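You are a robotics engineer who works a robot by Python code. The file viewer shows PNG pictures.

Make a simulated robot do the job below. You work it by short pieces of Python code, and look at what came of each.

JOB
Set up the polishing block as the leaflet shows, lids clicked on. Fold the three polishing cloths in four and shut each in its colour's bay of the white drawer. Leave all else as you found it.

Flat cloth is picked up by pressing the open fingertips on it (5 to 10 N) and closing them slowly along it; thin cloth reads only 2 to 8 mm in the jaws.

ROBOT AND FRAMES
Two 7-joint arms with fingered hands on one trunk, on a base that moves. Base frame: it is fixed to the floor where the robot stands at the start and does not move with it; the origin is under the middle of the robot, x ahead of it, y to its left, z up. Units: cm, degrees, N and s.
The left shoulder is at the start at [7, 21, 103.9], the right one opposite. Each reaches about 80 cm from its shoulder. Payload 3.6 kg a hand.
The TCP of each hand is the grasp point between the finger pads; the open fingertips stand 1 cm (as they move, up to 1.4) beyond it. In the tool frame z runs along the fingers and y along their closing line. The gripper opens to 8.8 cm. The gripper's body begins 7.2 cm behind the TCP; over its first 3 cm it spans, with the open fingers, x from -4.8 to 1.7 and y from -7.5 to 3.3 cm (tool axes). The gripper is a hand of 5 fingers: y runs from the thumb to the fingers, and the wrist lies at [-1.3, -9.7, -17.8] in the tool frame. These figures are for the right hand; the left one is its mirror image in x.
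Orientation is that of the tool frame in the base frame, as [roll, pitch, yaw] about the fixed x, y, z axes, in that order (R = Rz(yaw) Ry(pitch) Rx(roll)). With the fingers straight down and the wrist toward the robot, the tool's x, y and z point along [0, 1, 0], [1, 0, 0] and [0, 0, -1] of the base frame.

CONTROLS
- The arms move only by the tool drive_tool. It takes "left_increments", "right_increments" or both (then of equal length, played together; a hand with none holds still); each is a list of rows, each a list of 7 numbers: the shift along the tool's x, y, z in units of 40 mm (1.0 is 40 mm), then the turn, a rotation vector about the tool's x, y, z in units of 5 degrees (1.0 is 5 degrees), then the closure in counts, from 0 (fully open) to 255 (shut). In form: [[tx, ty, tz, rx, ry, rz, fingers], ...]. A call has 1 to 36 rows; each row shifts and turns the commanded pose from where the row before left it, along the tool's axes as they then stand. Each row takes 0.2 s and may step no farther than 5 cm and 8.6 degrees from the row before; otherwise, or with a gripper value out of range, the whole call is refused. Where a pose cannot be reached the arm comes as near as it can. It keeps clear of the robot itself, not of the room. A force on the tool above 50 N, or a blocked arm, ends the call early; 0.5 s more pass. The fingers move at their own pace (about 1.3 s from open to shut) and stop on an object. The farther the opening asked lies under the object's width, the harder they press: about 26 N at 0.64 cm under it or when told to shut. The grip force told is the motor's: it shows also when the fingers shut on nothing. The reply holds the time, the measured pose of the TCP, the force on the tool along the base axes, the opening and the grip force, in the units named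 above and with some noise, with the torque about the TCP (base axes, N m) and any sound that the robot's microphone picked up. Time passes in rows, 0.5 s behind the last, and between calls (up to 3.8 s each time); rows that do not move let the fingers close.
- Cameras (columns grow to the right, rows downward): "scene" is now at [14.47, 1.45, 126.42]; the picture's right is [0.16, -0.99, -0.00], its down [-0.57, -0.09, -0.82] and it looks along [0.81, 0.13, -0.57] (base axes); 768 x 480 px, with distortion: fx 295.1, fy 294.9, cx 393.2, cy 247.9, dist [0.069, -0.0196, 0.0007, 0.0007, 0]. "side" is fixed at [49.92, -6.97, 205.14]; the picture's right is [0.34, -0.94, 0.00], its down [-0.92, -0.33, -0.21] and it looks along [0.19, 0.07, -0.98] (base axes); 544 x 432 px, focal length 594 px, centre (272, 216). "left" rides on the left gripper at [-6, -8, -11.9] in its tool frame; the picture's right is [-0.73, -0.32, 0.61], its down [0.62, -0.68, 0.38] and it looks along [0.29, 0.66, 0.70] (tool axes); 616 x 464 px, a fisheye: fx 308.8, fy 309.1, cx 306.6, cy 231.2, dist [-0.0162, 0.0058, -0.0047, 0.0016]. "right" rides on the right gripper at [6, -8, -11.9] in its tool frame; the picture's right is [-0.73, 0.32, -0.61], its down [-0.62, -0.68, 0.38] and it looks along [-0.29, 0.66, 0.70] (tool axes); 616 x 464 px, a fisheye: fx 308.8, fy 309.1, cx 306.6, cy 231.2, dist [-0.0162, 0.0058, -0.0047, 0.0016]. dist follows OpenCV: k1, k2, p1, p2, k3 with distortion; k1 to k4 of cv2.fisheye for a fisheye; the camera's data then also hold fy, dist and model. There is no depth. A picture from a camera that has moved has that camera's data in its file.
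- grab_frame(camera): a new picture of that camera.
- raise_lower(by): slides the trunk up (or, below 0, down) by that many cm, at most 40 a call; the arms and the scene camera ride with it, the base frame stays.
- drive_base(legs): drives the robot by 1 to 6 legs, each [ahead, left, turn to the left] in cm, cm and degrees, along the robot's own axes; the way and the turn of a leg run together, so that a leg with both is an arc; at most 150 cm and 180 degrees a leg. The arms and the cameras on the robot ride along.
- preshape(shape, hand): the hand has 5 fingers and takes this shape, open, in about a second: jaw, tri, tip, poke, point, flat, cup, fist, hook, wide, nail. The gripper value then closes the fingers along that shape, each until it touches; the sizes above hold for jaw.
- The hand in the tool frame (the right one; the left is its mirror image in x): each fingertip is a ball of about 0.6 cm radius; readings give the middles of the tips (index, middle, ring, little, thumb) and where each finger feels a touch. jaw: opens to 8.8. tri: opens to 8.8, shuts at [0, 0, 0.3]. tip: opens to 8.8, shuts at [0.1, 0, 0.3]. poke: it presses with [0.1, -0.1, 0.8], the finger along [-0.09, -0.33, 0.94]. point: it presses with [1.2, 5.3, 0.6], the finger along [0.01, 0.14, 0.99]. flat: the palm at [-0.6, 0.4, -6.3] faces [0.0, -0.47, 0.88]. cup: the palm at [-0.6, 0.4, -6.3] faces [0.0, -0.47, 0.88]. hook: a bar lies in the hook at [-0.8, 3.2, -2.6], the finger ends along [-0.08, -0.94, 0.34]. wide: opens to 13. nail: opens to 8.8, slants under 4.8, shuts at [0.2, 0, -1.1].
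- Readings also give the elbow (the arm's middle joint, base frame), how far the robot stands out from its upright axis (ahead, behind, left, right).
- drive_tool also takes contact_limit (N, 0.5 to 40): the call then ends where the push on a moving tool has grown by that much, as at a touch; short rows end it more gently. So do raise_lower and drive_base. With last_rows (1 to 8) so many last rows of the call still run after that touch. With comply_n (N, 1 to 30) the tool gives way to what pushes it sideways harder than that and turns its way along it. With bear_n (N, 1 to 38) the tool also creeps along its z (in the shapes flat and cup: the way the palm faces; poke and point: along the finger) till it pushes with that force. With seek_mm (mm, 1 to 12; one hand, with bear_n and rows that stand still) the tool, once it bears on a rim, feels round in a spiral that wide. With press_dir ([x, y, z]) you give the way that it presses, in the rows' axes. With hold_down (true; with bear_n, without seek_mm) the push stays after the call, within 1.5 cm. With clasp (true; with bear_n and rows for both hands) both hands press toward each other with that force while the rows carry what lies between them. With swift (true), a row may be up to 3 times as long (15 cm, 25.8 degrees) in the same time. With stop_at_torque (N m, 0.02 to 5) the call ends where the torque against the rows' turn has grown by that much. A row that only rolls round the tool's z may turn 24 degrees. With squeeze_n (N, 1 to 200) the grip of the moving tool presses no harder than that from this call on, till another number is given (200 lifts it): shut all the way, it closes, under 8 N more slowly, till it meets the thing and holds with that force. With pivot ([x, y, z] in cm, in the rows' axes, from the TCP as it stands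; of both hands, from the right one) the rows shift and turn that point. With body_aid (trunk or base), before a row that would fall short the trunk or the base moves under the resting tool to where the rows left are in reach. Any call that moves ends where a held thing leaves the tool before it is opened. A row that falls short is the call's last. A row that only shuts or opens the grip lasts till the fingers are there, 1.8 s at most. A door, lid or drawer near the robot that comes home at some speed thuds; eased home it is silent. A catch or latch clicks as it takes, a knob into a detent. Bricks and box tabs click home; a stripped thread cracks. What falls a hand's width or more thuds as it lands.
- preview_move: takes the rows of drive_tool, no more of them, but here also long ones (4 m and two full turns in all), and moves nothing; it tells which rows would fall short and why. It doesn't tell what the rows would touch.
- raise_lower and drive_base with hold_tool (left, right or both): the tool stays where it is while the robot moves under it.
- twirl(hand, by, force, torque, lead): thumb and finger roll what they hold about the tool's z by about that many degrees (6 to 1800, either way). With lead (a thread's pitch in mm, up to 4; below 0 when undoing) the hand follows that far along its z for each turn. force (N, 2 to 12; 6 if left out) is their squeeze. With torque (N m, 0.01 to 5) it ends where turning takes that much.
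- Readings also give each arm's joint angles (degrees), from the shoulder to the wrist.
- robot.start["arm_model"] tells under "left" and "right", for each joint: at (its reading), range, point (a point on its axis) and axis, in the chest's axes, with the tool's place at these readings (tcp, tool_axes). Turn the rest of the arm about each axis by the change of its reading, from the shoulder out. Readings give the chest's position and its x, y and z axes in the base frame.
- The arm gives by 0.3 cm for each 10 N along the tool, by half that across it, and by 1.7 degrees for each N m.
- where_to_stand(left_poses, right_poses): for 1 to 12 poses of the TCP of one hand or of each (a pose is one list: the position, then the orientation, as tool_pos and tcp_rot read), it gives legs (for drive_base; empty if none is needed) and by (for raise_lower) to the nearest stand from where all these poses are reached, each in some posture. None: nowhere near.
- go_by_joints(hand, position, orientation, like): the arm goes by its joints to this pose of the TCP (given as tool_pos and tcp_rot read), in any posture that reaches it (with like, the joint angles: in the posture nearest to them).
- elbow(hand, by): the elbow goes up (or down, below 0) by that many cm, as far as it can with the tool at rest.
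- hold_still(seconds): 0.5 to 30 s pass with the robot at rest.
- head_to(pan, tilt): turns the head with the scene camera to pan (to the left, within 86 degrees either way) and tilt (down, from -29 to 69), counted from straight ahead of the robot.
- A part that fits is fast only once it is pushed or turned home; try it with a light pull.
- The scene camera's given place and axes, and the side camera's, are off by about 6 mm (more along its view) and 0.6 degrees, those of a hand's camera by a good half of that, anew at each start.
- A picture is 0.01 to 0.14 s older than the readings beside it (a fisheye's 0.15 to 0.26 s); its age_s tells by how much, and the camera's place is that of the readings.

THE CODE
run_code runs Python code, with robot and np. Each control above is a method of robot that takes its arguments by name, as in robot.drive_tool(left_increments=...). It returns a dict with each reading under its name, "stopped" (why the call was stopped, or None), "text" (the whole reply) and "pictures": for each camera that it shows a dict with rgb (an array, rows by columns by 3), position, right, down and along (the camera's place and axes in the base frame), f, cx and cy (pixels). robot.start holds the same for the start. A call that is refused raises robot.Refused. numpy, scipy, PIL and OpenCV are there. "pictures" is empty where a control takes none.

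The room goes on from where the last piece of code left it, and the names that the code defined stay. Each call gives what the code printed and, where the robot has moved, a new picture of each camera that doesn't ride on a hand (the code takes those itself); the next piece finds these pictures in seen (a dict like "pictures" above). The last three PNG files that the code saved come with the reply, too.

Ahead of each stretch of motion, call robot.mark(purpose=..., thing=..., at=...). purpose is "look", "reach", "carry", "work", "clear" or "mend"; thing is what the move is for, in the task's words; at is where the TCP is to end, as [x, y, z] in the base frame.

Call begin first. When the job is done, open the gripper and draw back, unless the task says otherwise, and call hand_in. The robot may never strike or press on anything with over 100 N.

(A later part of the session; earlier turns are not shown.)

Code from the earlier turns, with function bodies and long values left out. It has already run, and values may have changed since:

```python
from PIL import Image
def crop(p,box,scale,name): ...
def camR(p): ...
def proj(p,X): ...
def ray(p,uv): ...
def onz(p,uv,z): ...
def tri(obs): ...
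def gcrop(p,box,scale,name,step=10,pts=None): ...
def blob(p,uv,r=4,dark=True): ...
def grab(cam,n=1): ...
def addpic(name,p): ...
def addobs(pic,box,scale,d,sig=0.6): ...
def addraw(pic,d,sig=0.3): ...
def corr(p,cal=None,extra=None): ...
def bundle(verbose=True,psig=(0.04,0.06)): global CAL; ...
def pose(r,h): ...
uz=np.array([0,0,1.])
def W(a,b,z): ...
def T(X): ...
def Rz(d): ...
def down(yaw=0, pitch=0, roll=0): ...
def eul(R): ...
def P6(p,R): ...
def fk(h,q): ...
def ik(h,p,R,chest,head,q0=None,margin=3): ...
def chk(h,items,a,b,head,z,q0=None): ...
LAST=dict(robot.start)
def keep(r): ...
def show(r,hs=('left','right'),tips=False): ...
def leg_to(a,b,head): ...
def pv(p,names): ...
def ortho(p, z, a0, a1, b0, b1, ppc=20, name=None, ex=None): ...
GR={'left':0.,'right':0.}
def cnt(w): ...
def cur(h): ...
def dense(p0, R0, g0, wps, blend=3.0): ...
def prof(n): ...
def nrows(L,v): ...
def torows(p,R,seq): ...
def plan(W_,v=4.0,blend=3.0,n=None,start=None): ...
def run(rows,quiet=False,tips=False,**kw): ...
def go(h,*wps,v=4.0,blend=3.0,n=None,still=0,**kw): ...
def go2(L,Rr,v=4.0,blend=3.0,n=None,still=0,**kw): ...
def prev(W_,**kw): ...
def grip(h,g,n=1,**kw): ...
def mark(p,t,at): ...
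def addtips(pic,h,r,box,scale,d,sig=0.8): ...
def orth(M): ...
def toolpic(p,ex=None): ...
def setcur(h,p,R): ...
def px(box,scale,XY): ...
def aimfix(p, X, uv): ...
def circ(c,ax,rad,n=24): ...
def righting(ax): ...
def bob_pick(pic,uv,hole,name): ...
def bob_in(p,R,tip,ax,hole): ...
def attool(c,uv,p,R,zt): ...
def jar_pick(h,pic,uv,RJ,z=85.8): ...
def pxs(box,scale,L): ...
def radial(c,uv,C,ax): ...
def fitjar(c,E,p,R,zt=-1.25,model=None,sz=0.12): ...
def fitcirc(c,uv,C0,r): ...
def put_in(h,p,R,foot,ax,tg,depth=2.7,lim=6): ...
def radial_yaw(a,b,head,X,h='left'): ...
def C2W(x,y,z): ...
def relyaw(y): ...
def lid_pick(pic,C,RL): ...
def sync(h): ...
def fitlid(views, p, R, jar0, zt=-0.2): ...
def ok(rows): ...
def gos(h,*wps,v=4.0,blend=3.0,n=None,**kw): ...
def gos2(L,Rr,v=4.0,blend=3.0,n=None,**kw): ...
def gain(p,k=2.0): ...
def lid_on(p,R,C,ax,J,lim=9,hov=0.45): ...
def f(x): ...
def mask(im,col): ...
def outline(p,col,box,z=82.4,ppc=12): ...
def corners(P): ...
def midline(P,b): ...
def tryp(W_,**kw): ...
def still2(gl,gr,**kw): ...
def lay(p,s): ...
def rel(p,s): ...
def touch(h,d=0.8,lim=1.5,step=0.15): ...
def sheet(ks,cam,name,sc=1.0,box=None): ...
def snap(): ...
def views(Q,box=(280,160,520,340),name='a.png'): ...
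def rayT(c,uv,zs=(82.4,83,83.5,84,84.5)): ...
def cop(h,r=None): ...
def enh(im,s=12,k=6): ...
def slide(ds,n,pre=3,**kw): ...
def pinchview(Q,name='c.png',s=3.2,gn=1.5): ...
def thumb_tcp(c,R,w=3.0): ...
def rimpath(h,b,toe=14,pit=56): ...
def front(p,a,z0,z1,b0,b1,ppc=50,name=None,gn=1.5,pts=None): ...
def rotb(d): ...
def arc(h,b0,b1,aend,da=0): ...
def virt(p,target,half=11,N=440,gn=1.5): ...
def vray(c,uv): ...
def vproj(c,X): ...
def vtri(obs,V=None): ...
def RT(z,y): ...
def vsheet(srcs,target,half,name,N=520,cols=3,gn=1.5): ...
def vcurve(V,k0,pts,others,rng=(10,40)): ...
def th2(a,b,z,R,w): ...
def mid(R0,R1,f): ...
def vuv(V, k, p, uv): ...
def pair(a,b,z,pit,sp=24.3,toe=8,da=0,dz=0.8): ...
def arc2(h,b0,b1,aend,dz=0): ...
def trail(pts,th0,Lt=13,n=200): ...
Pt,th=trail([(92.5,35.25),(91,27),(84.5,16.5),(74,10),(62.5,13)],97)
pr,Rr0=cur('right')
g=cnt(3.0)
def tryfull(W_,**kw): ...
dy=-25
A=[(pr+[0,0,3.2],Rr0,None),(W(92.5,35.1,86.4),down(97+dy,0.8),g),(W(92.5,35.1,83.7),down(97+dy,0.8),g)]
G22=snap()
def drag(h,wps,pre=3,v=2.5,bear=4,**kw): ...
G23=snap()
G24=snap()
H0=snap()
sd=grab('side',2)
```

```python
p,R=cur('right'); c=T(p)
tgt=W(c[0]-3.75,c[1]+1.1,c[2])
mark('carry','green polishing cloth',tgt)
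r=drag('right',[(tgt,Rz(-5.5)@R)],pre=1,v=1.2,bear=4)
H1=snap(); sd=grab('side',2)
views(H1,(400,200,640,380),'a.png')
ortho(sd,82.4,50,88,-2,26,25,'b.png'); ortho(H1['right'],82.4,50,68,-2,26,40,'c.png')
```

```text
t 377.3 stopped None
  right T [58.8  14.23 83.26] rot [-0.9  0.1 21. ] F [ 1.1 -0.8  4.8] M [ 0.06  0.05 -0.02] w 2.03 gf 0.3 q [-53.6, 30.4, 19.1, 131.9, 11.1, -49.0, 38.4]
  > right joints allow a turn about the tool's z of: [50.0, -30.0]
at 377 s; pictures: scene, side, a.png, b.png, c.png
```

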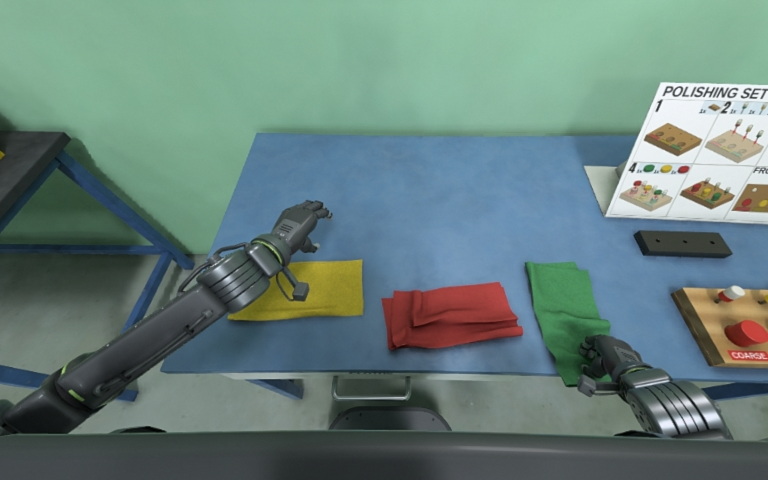

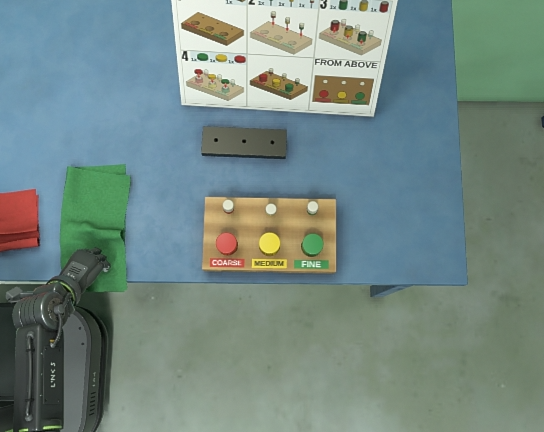

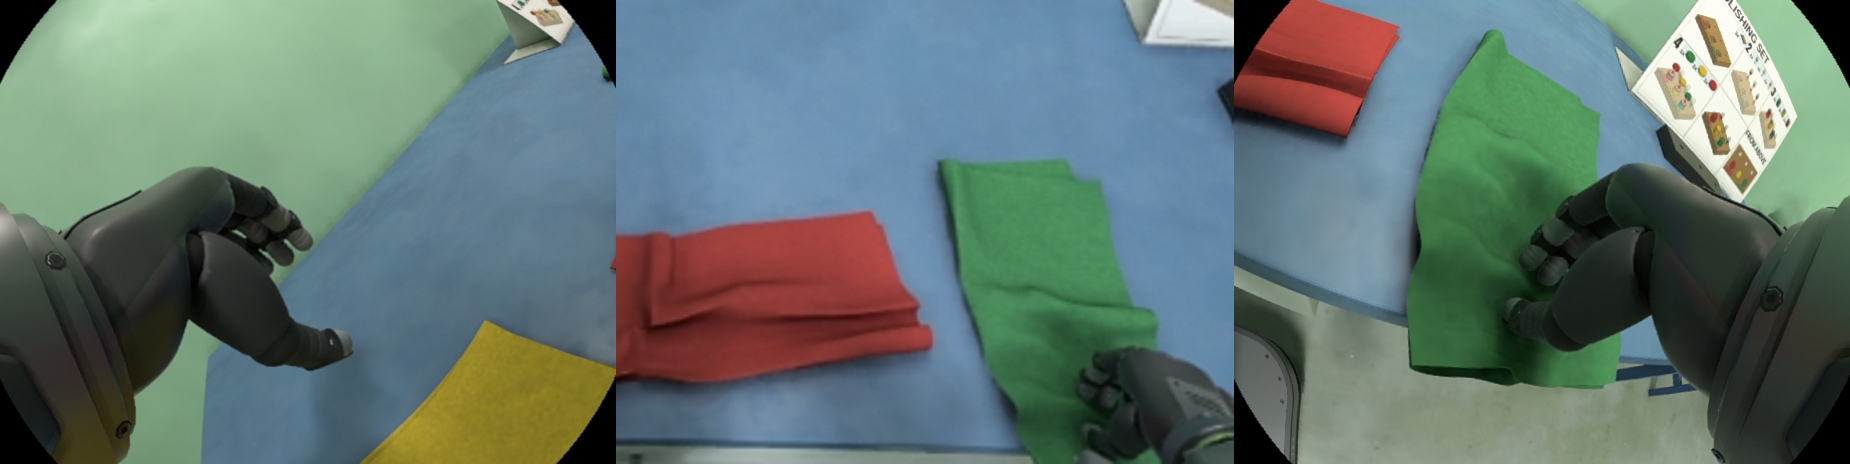

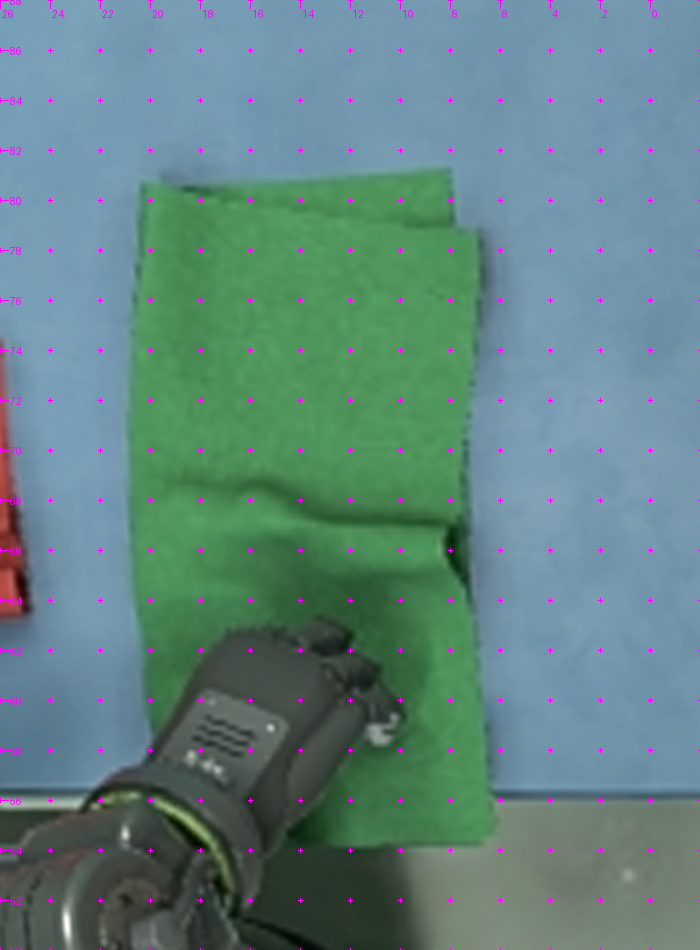

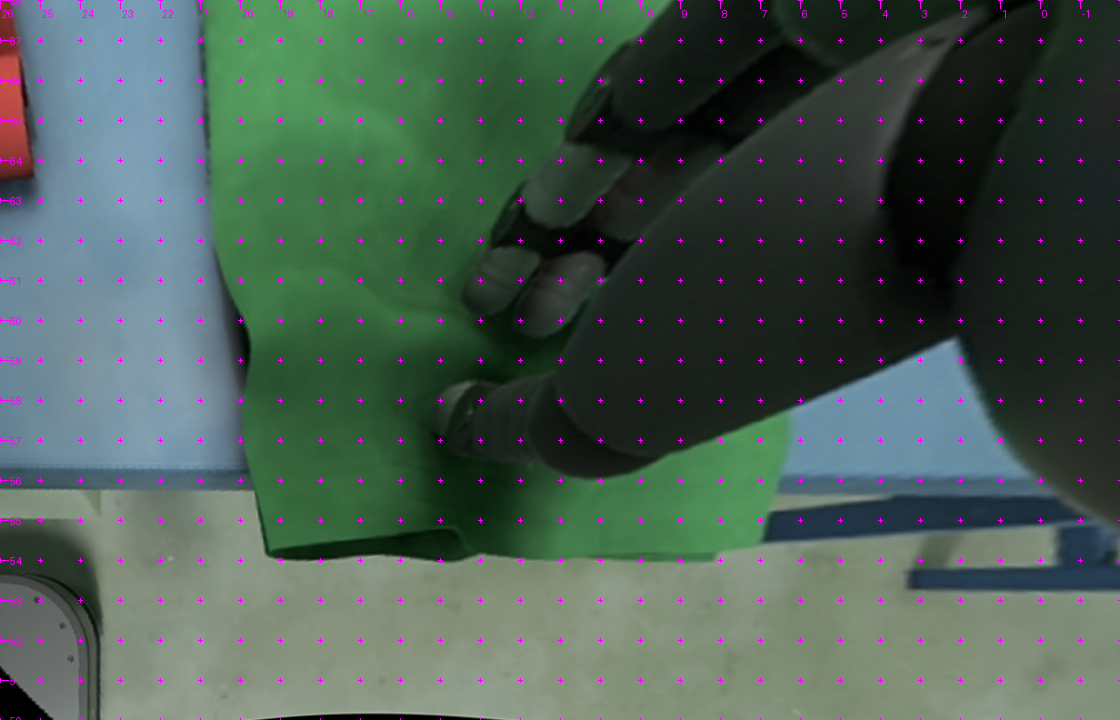

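```python
ortho(H1['scene'],82.5,54,84,20,60,30,'a.png')
def rigid(P0,C0,path,n):
    # P0: {h:(p,R)} start poses; path: list of (ca,cb,angle) for the centre C0; returns {h:[(p,R)]}
    path=np.array([(C0[0],C0[1],0)]+list(path),float); d=np.diff(path,axis=0); s=np.r_[0,np.cumsum(np.hypot(np.hypot(d[:,0],d[:,1]),np.radians(d[:,2])*12))]
    from scipy.interpolate import PchipInterpolator
    f=PchipInterpolator(s/s[-1],path); out={h:[] for h in P0}
    for u in prof(n):
        ca,cb,an=f(u)
        for h,(p,R) in P0.items():
            out[h].append((W(ca,cb,0)+Rz(an)@(p-W(C0[0],C0[1],0)),Rz(an)@R))
    return out
for yr,yl in [(82,15),(90,20),(75,25),(100,10)]:
    P0={'right':(W(68.6,30.6,83.1),down(yr)),'left':(W(66.0,48.8,83.1),down(yl))}
    C0=(67.2,39.5); O=rigid(P0,C0,[(71.3,39,-50),(71.0,38,-80),(68.0,37,-100)],16)
    for h in O:
        it=[('0',*P0[h])]+[(str(i),*O[h][i]) for i in (4,8,12,15)]
        print(yr,yl,h,chk(h,it,32.7,52.05,-0.4,125.2,LAST[h+'_joint angles']))
print([T(O[h][-1][0]) for h in O])
```

```text
82 15 right 0:e0.0 m26(j6) elz108 | 4:e0.0 m24(j4) elz112 | 8:e0.0 m12(j4) elz106 | 12:e0.0 m8(j4) elz99 | 15:e0.0 m7(j4) elz100
82 15 left 0:e0.0 m3(j6) elz97 | 4:e0.0 m6(j6) elz95 | 8:e0.0 m17(j6) elz98 | 12:e0.0 m20(j6) elz101 | 15:e0.0 m18(j6) elz101
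90 20 right 0:e0.0 m19(j6) elz107 | 4:e0.0 m26(j4) elz112 | 8:e0.0 m13(j4) elz108 | 12:e0.0 m7(j4) elz100 | 15:e0.0 m6(j4) elz100
90 20 left 0:e0.0 m3(j6) elz97 | 4:e0.0 m5(j6) elz95 | 8:e0.0 m15(j6) elz97 | 12:e0.0 m21(j6) elz101 | 15:e0.0 m21(j6) elz102
75 25 right 0:e0.0 m32(j6) elz109 | 4:e0.0 m22(j4) elz112 | 8:e0.0 m11(j4) elz104 | 12:e0.0 m8(j4) elz99 | 15:e0.0 m8(j4) elz100
75 25 left 0:e0.0 m3(j2) elz98 | 4:e0.0 m4(j6) elz95 | 8:e0.0 m14(j6) elz97 | 12:e0.0 m22(j6) elz101 | 15:e0.0 m20(j6) elz101
100 10 right 0:e0.0 m10(j6) elz106 | 4:e0.0 m29(j4) elz111 | 8:e0.0 m15(j4) elz110 | 12:e0.0 m7(j4) elz101 | 15:e0.0 m6(j4) elz100
100 10 left 0:e0.0 m3(j6) elz96 | 4:e0.0 m7(j6) elz95 | 8:e0.0 m18(j6) elz99 | 12:e0.0 m19(j6) elz101 | 15:e0.0 m15(j6) elz102
[array([58.99, 37.17, 83.1 ]), array([77.37, 36.57, 83.1 ])]
at 377 s; pictures: a.png
```

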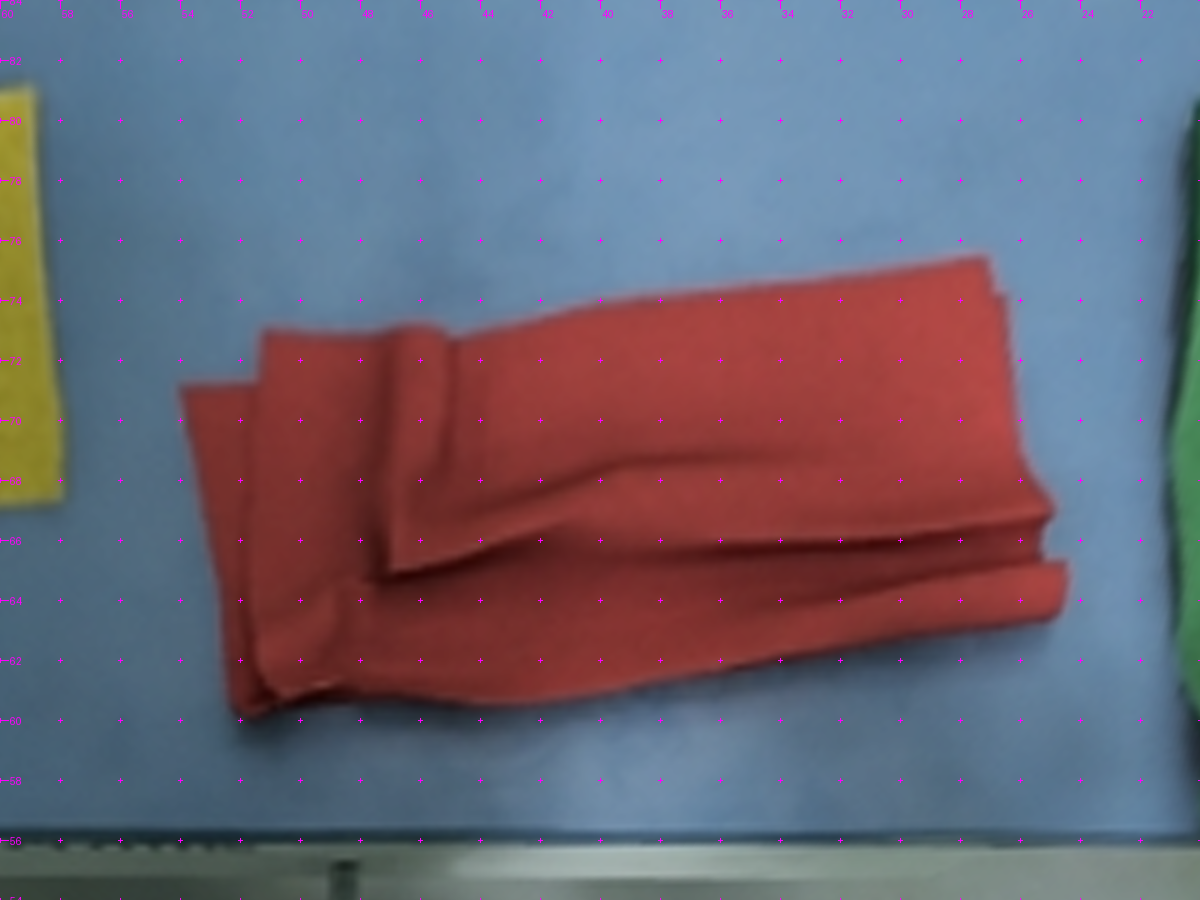

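```python
def zoom(p,box,s,gn=1.3):
    a=Image.fromarray(p['rgb']).crop(box); a=a.resize((int(a.width*s),int(a.height*s)),Image.BICUBIC)
    return np.clip(np.array(a).astype(float)*gn,0,255).astype(np.uint8)
Image.fromarray(np.hstack([zoom(H0['right'],(0,0,180,190),4.5),zoom(H1['right'],(0,0,180,190),4.5)])).save('a.png')
tg=W(67,26,83)
for k in sorted([k for k in globals() if len(k)<=3 and k[0] in 'YGQH' and k[1:].isdigit()]):
    Q=globals()[k]
    if not isinstance(Q,dict): continue
    for c in ('left','right'):
        if c in Q and isinstance(Q[c],dict):
            p=Q[c]; uv=proj(p,tg)[0]; d=np.linalg.norm(np.array(p['position'])-tg)
            if 0<uv[0]<616 and 0<uv[1]<464 and d<45 and k[0] in 'GH': print(k,c,T(p['position']).round(0),uv.round(0))
```

```text
G24 right [56. 21. 95.] [104. 107.]
H0 right [56. 21. 95.] [104. 107.]
H1 right [53. 23. 95.] [134.  85.]
at 377 s; pictures: a.png
```

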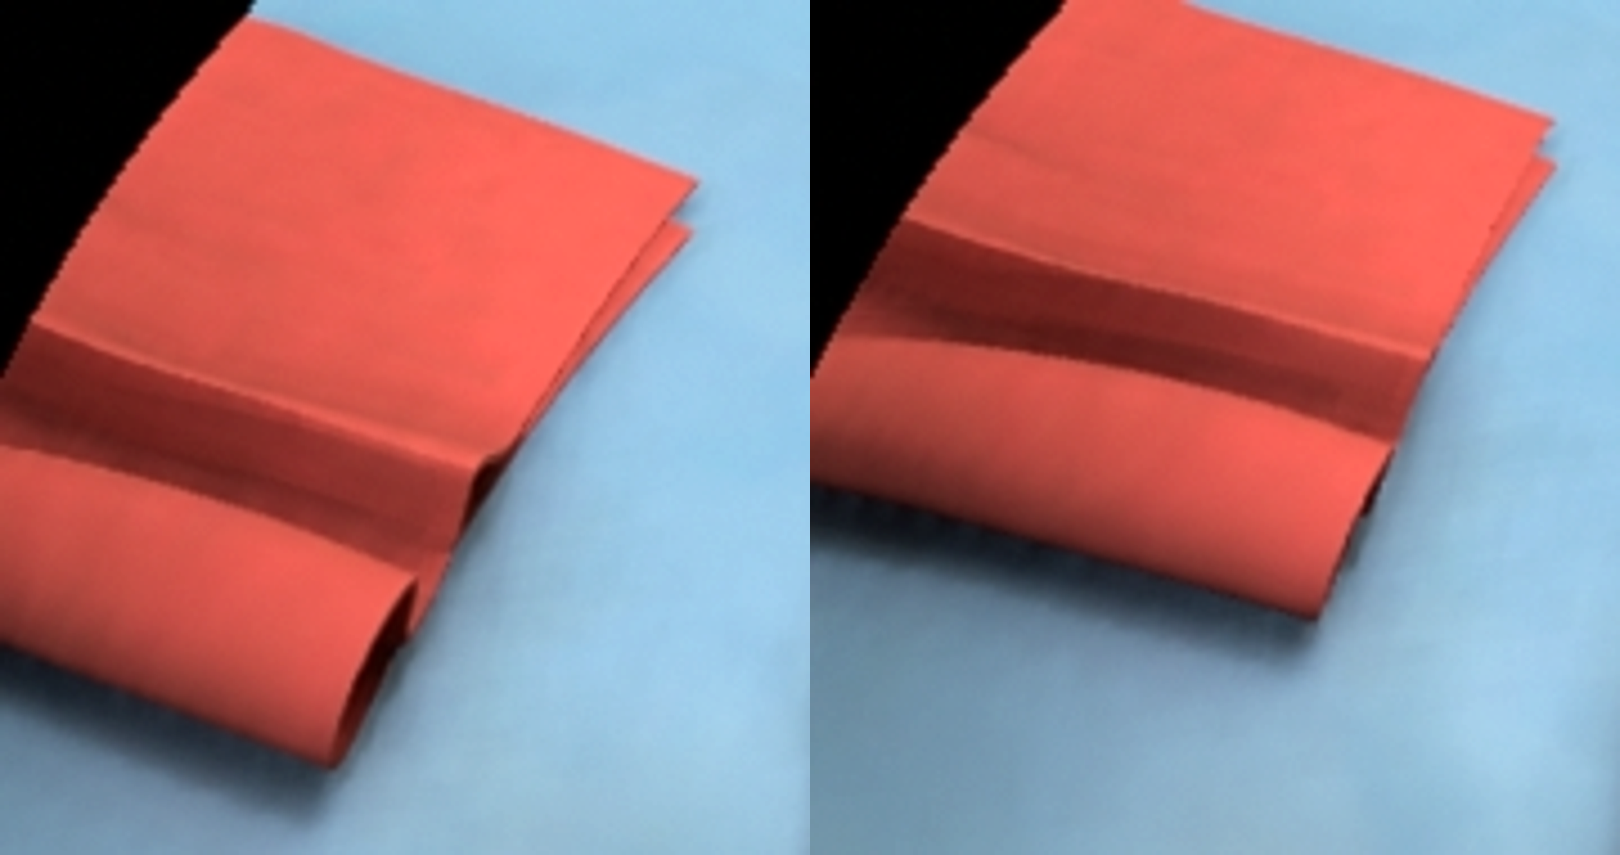

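```python
def redplan(yr,yl):
    P0={'right':(W(68.9,30.9,83.7),down(yr)),'left':(W(66.0,48.8,83.7),down(yl))}
    pr,Rr=cur('right'); c=T(pr)
    wr=[(W(c[0]+0.1,c[1],86.0),Rr,None),(W(66,24,88.5),down(45),cnt(3)),(P0['right'][0]+3.2*uz,down(yr-3),cnt(3)),(P0['right'][0],down(yr),cnt(3))]
    wl=[(W(67.5,51,89),down(yl-6,8),cnt(3)),(P0['left'][0]+3*uz,down(yl,1),cnt(3)),(P0['left'][0],down(yl),cnt(3))]
    rows=plan({'left':wl,'right':wr},v=4.0,blend=2.0)
    C0=(67.2,39.5); O=rigid(P0,C0,[(71.3,39,-48),(71.0,38,-77),(68.3,37,-96.5)],18)
    r2={h:torows(*P0[h],[(p,R,cnt(3)) for p,R in O[h]]) for h in O}
    return rows,r2,O
for yr,yl in [(84,12),(84,0),(84,25)]:
    rows,r2,O=redplan(yr,yl)
    n=len(rows['left']); print(n,[T(O[h][-1][0]).round(1) for h in O])
    allr={h:(rows[h]+r2[h])[:36] for h in rows}
    t=robot.preview_move(left_increments=allr['left'],right_increments=allr['right'])['text']
    print(yr,yl,' / '.join(l[:400] for l in t.split('\n') if 'fingertips' not in l))
```

```text
18 [array([59.6, 36.3, 83.7]), array([77.7, 37.1, 83.7])]
84 12 left hand would fall short: row 14, 15 (row 14: the arm would meet the robot's body; short by 1.1 cm and 3.0 degrees; another posture of the arm reaches the last pose; with body_aid the robot looks for a place from which the rows are in reach)
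18 [array([59.6, 36.3, 83.7]), array([77.7, 37.1, 83.7])]
84 0 every row is in reach
18 [array([59.6, 36.3, 83.7]), array([77.7, 37.1, 83.7])]
84 25 left hand would fall short: row 12, 13, 14, 15 (row 12: the arm would meet the robot's body; short by 0.3 cm and 1.0 degrees; another posture of the arm reaches the last pose; with body_aid the robot looks for a place from which the rows are in reach)
at 377 s; pictures: scene, side
```

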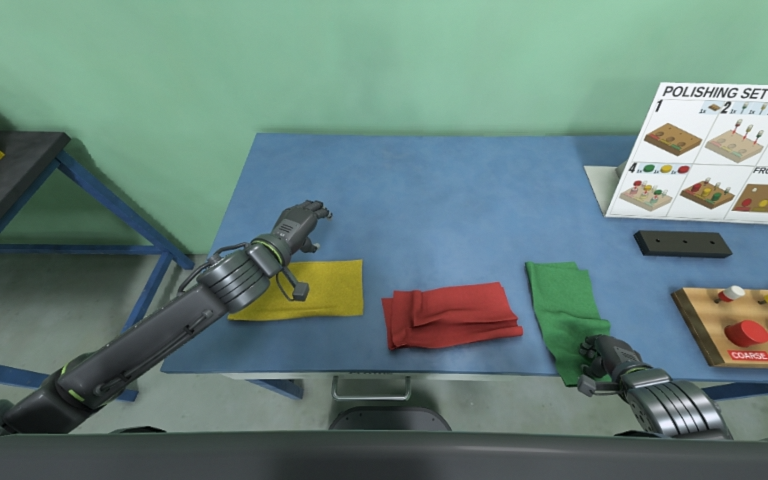

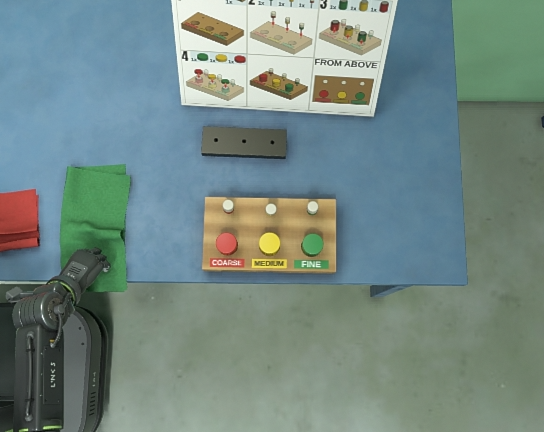

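```python
P0={'right':(W(68.9,31.3,83.8),down(84)),'left':(W(66.2,48.8,83.8),down(-1))}
pr,Rr=cur('right'); c=T(pr)
wr=[(W(c[0]+0.1,c[1],86.3),Rr,None),(W(66,24,88.5),down(45),cnt(3)),(P0['right'][0]+3.2*uz,down(81),cnt(3)),(*P0['right'],cnt(3))]
wl=[(W(67.7,51,89),down(-7,8),cnt(3)),(P0['left'][0]+3*uz,down(-1,1),cnt(3)),(*P0['left'],cnt(3))]
mark('reach','red polishing cloth',P0['right'][0])
r=gos2(wl,wr,v=4.0,blend=2.0)
H2=snap(); views(H2,(320,200,640,400),'a.png'); sd=grab('side',2)
ortho(sd,82.4,50,88,-2,32,22,'b.png'); ortho(H2['scene'],82.5,52,84,20,60,25,'c.png')
```

```text
t 382.1 stopped None
  left T [66.24 48.96 83.97] rot [-0. -0.  1.] F [ 0.07  0.82 -0.1 ] M [ 0.03 -0.01  0.03] w 2.99 gf 0.1 q [-11.6, -1.7, -46.1, 116.7, -33.8, -80.6, 38.9]
  right T [68.94 31.46 83.3 ] rot [  0.4   0.8 -83.4] F [ 0.41  0.28 -0.1 ] M [-0.01 -0.01 -0.01] w 3.13 gf 0.0 q [7.9, 55.2, -34.4, 110.2, 80.4, -59.8, -57.7]
  > left joints allow a turn about the tool's z of: [280.0, 0.0]
  > right joints allow a turn about the tool's z of: [120.0, -190.0]
at 382 s; pictures: scene, side, a.png, b.png, c.png
```

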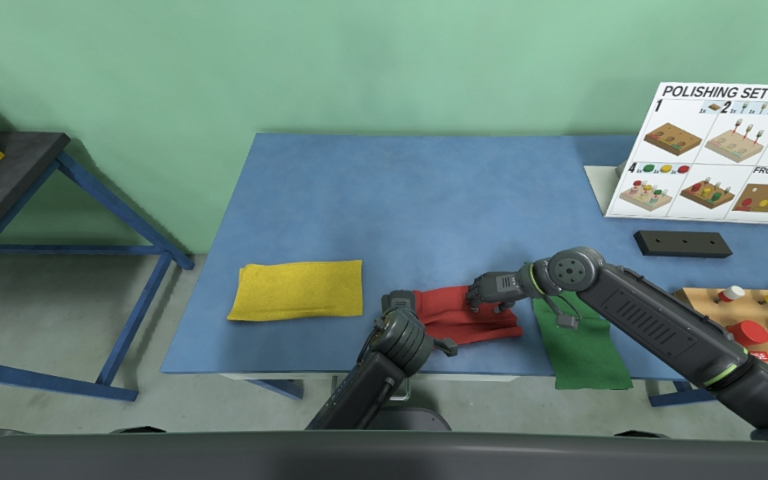

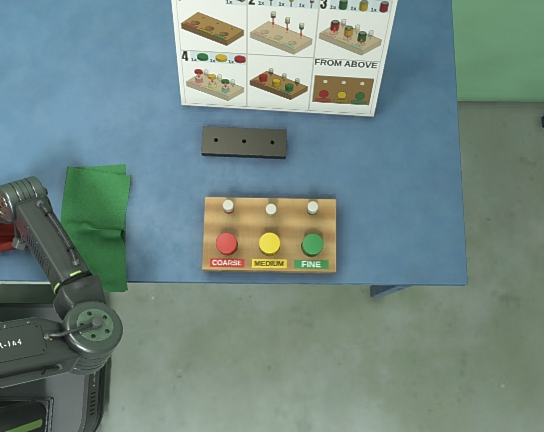

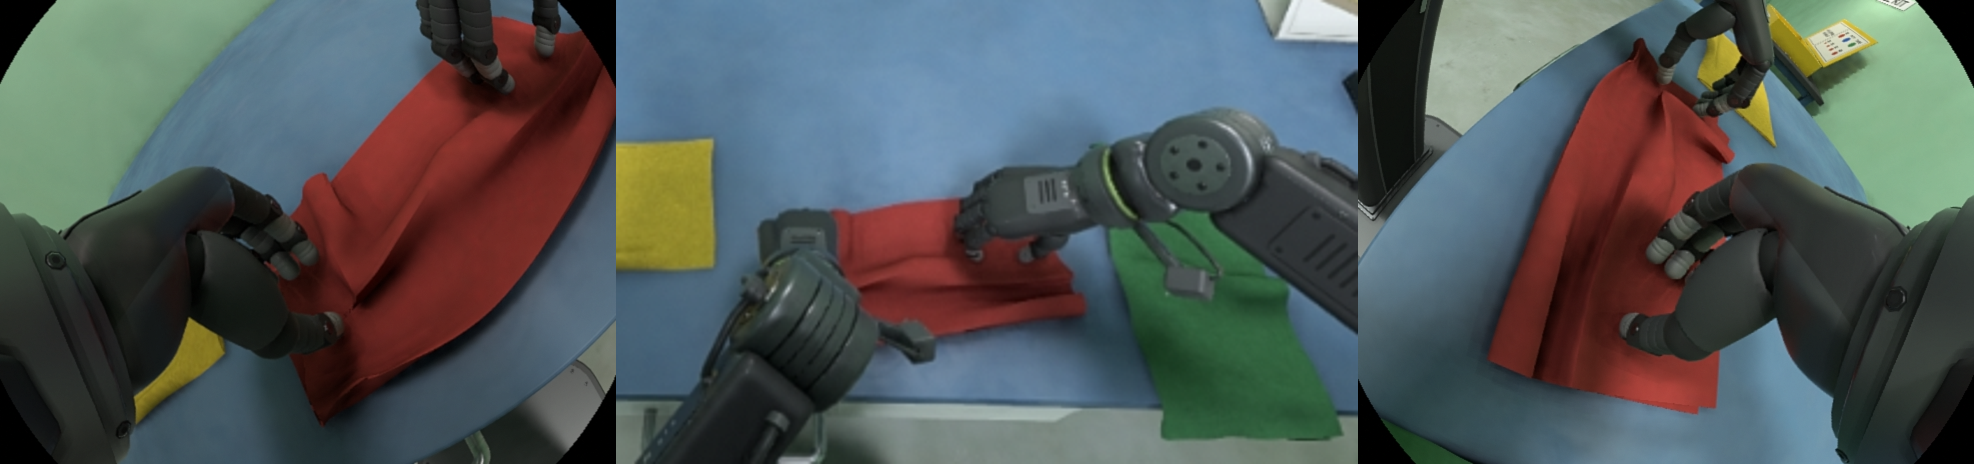

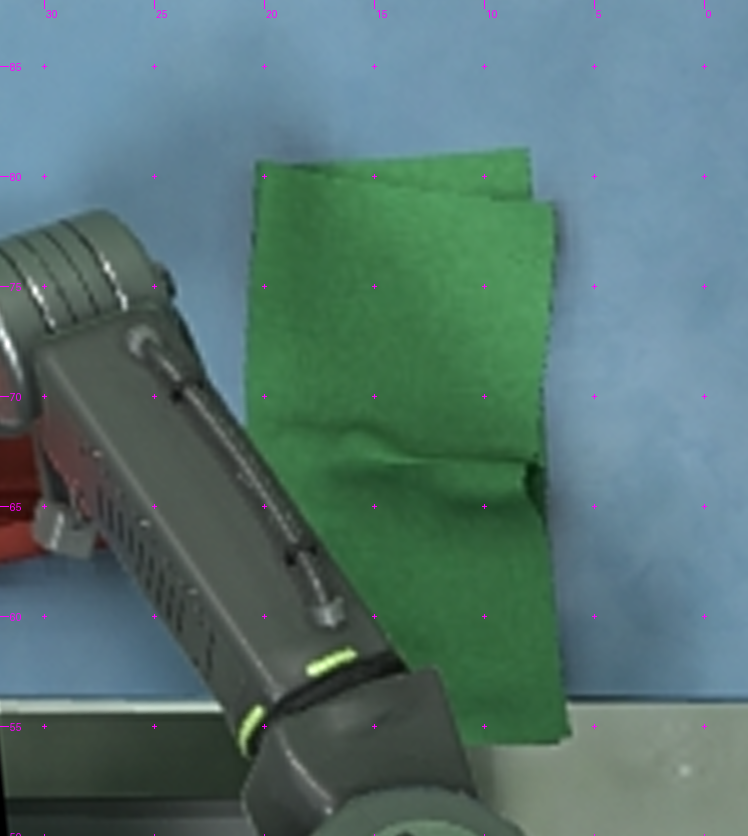

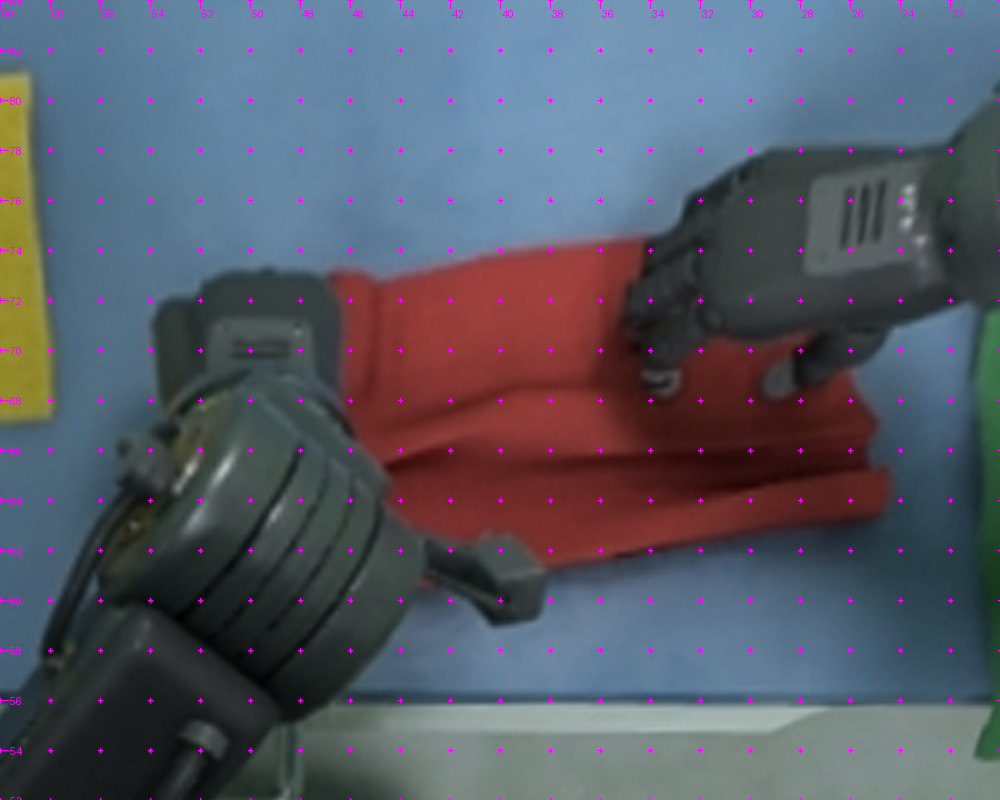

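```python
P0={h:cur(h) for h in ('left','right')}
C0=(67.2,39.5); O=rigid(P0,C0,[(71.3,39.2,-48),(71.0,38.4,-77),(68.1,37.4,-96.5)],20)
print([T(O[h][-1][0]).round(1) for h in O])
rows={h:torows(*P0[h],[(p,R,GR[h]) for p,R in O[h]]) for h in O}; ok(rows)
rows={h:[[0.]*6+[GR[h]]]*4+rows[h] for h in rows}
mark('work','red polishing cloth',O['right'][-1][0])
r=run(rows,bear_n=4)
H3=snap(); views(H3,(320,200,640,400),'a.png')
ortho(H3['right'],82.4,50,72,24,52,36,'b.png'); ortho(H3['scene'],82.5,50,88,20,60,22,'c.png')
```

```text
[array([77.6, 37.3, 84. ]), array([59.9, 36.6, 83.3])]
t 387.5 stopped None
  left T [77.61 37.22 83.  ] rot [-0.4 -0.1 97.5] F [0.2  0.88 3.2 ] M [-0.05 -0.02  0.  ] w 3.02 gf 0.1 q [37.5, -4.8, -52.6, 64.9, 55.4, -68.5, -53.6]
  right T [59.93 36.43 83.07] rot [-0.7  1.  12.5] F [ 1.03 -0.99  4.8 ] M [0.   0.07 0.03] w 3.12 gf 0.1 q [-39.4, 9.8, -19.9, 137.4, -26.2, -65.5, 36.9]
  > left joints allow a turn about the tool's z of: [30.0, -50.0]
  > right joints allow a turn about the tool's z of: [20.0, -290.0]
at 388 s; pictures: scene, side, a.png, b.png, c.png
```

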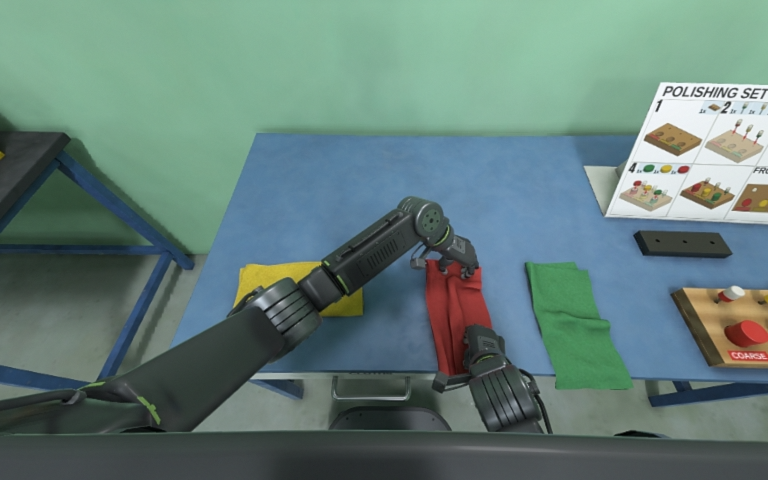

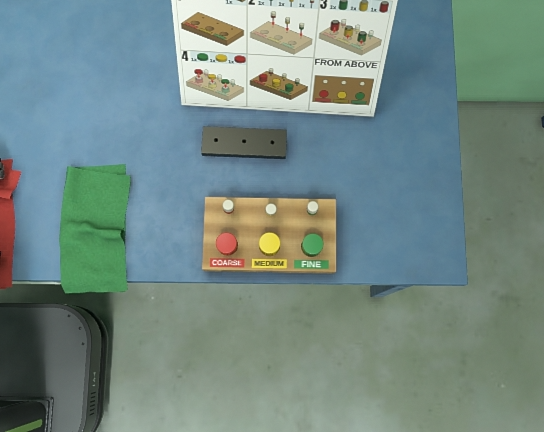

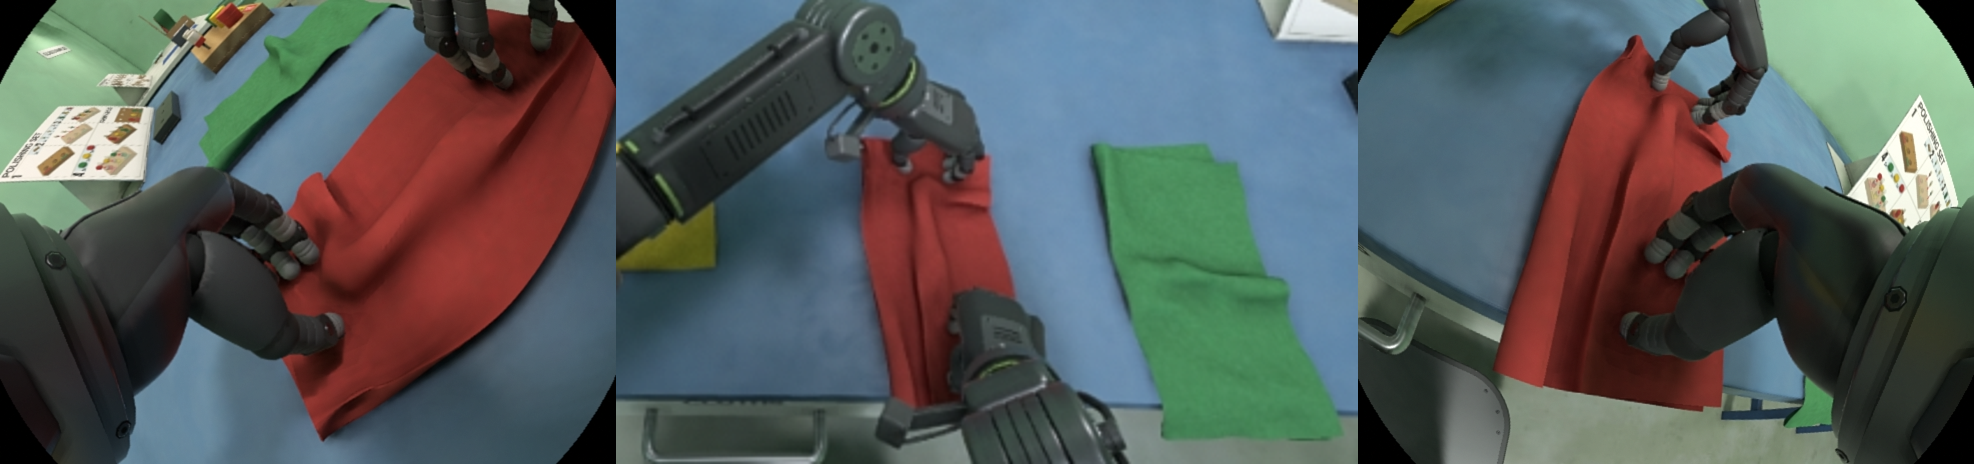

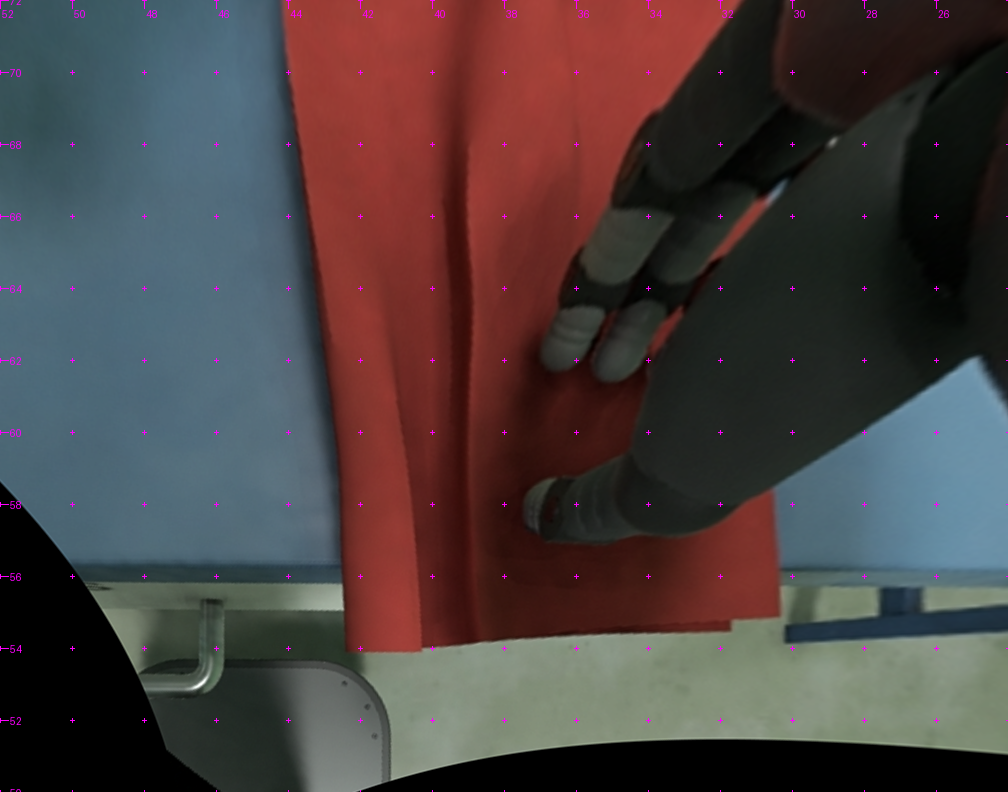

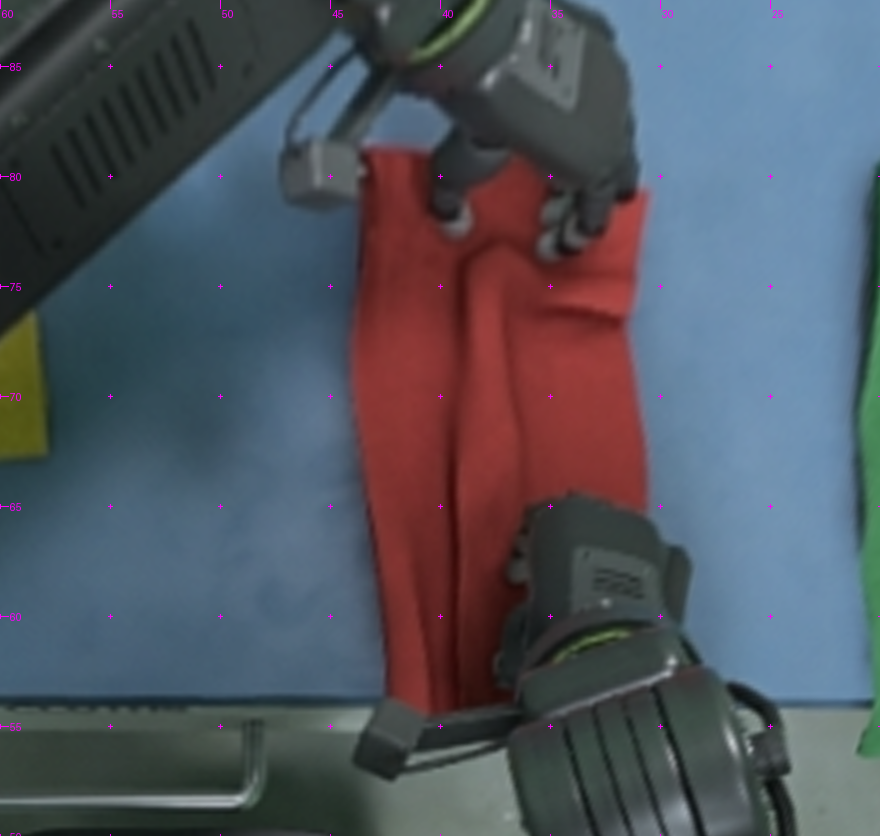

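```python
P0={h:cur(h) for h in ('left','right')}
c=T(P0['right'][0]); O=rigid(P0,(c[0],c[1]),[(c[0]-0.25,c[1],-1.7),(c[0]-0.5,c[1],-3.4)],3)
rows={h:torows(*P0[h],[(p,R,GR[h]) for p,R in O[h]]) for h in O}; ok(rows)
mark('work','red polishing cloth',O['right'][-1][0])
r=run(rows,bear_n=4)
H4=snap(); ortho(H4['right'],82.4,50,64,26,48,40,'b.png'); ortho(H2['scene'],82.5,60,86,54,92,28,'c.png')
def yelplan(yr,yl,b0):
    P0={'right':(W(74.1,63.8,83.8),down(yr)),'left':(W(73.2,81.3,83.8),down(yl))}
    pr,Rr=cur('right'); pl,Rl=cur('left')
    wr=[(pr+3.5*uz,Rr,None),(W(64,46,88),down(yr*0.4),None),(P0['right'][0]+3*uz,down(yr-4),None),(*P0['right'],None)]
    wl=[(pl+3.5*uz,Rl,None),(W(76,68,88),down(-35),None),(P0['left'][0]+3*uz,down(yl-3),None),(*P0['left'],None)]
    rows=plan({'left':wl,'right':wr},v=4.5,blend=2.0)
    C0=(73.7,72.0); O=rigid(P0,C0,[(73,(72+b0)/2+1,-50),(71.3,b0+2.3,-79),(67.7,b0,-93.5)],18)
    r2={h:torows(*P0[h],[(p,R,cnt(3)) for p,R in O[h]]) for h in O}
    return rows,r2,O
def pv(rows):
    t=robot.preview_move(**{h+'_increments':rows[h][:36] for h in rows})['text']; return ' / '.join(l[:300] for l in t.split('\n') if 'fingertips' not in l)
for yr,yl,b0 in [(84,0,57),(100,0,57),(115,0,57),(100,10,60)]:
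    rows,r2,O=yelplan(yr,yl,b0)
    print(len(rows['left']),[T(O[h][-1][0]).round(1) for h in O],yr,yl,b0,pv({h:rows[h]+r2[h] for h in rows}))
```

```text
t 388.8 stopped None
  left T [77.19 36.17 83.15] rot [ -0.6   0.  100.8] F [1.06 1.22 6.2 ] M [ 0.03 -0.02  0.03] w 2.75 gf 0.0 q [38.6, -6.8, -53.2, 62.0, 56.7, -69.0, -56.8]
  right T [59.55 36.52 83.17] rot [-0.7  0.8 16.1] F [0.86 0.65 3.2 ] M [ 0.05 -0.01 -0.01] w 3.21 gf 0.0 q [-40.7, 7.4, -20.1, 137.5, -29.6, -65.8, 38.8]
  > left joints allow a turn about the tool's z of: [30.0, -50.0]
  > right joints allow a turn about the tool's z of: [20.0, -300.0]
16 [array([59.5, 57.1, 83.8]), array([77. , 56.9, 83.8])] 84 0 57 every row is in reach
18 [array([59.5, 57.1, 83.8]), array([77. , 56.9, 83.8])] 100 0 57 every row is in reach
20 [array([59.5, 57.1, 83.8]), array([77. , 56.9, 83.8])] 115 0 57 every row is in reach
18 [array([59.5, 60.1, 83.8]), array([77. , 59.9, 83.8])] 100 10 60 every row is in reach
at 389 s; pictures: scene, side, b.png, c.png
```

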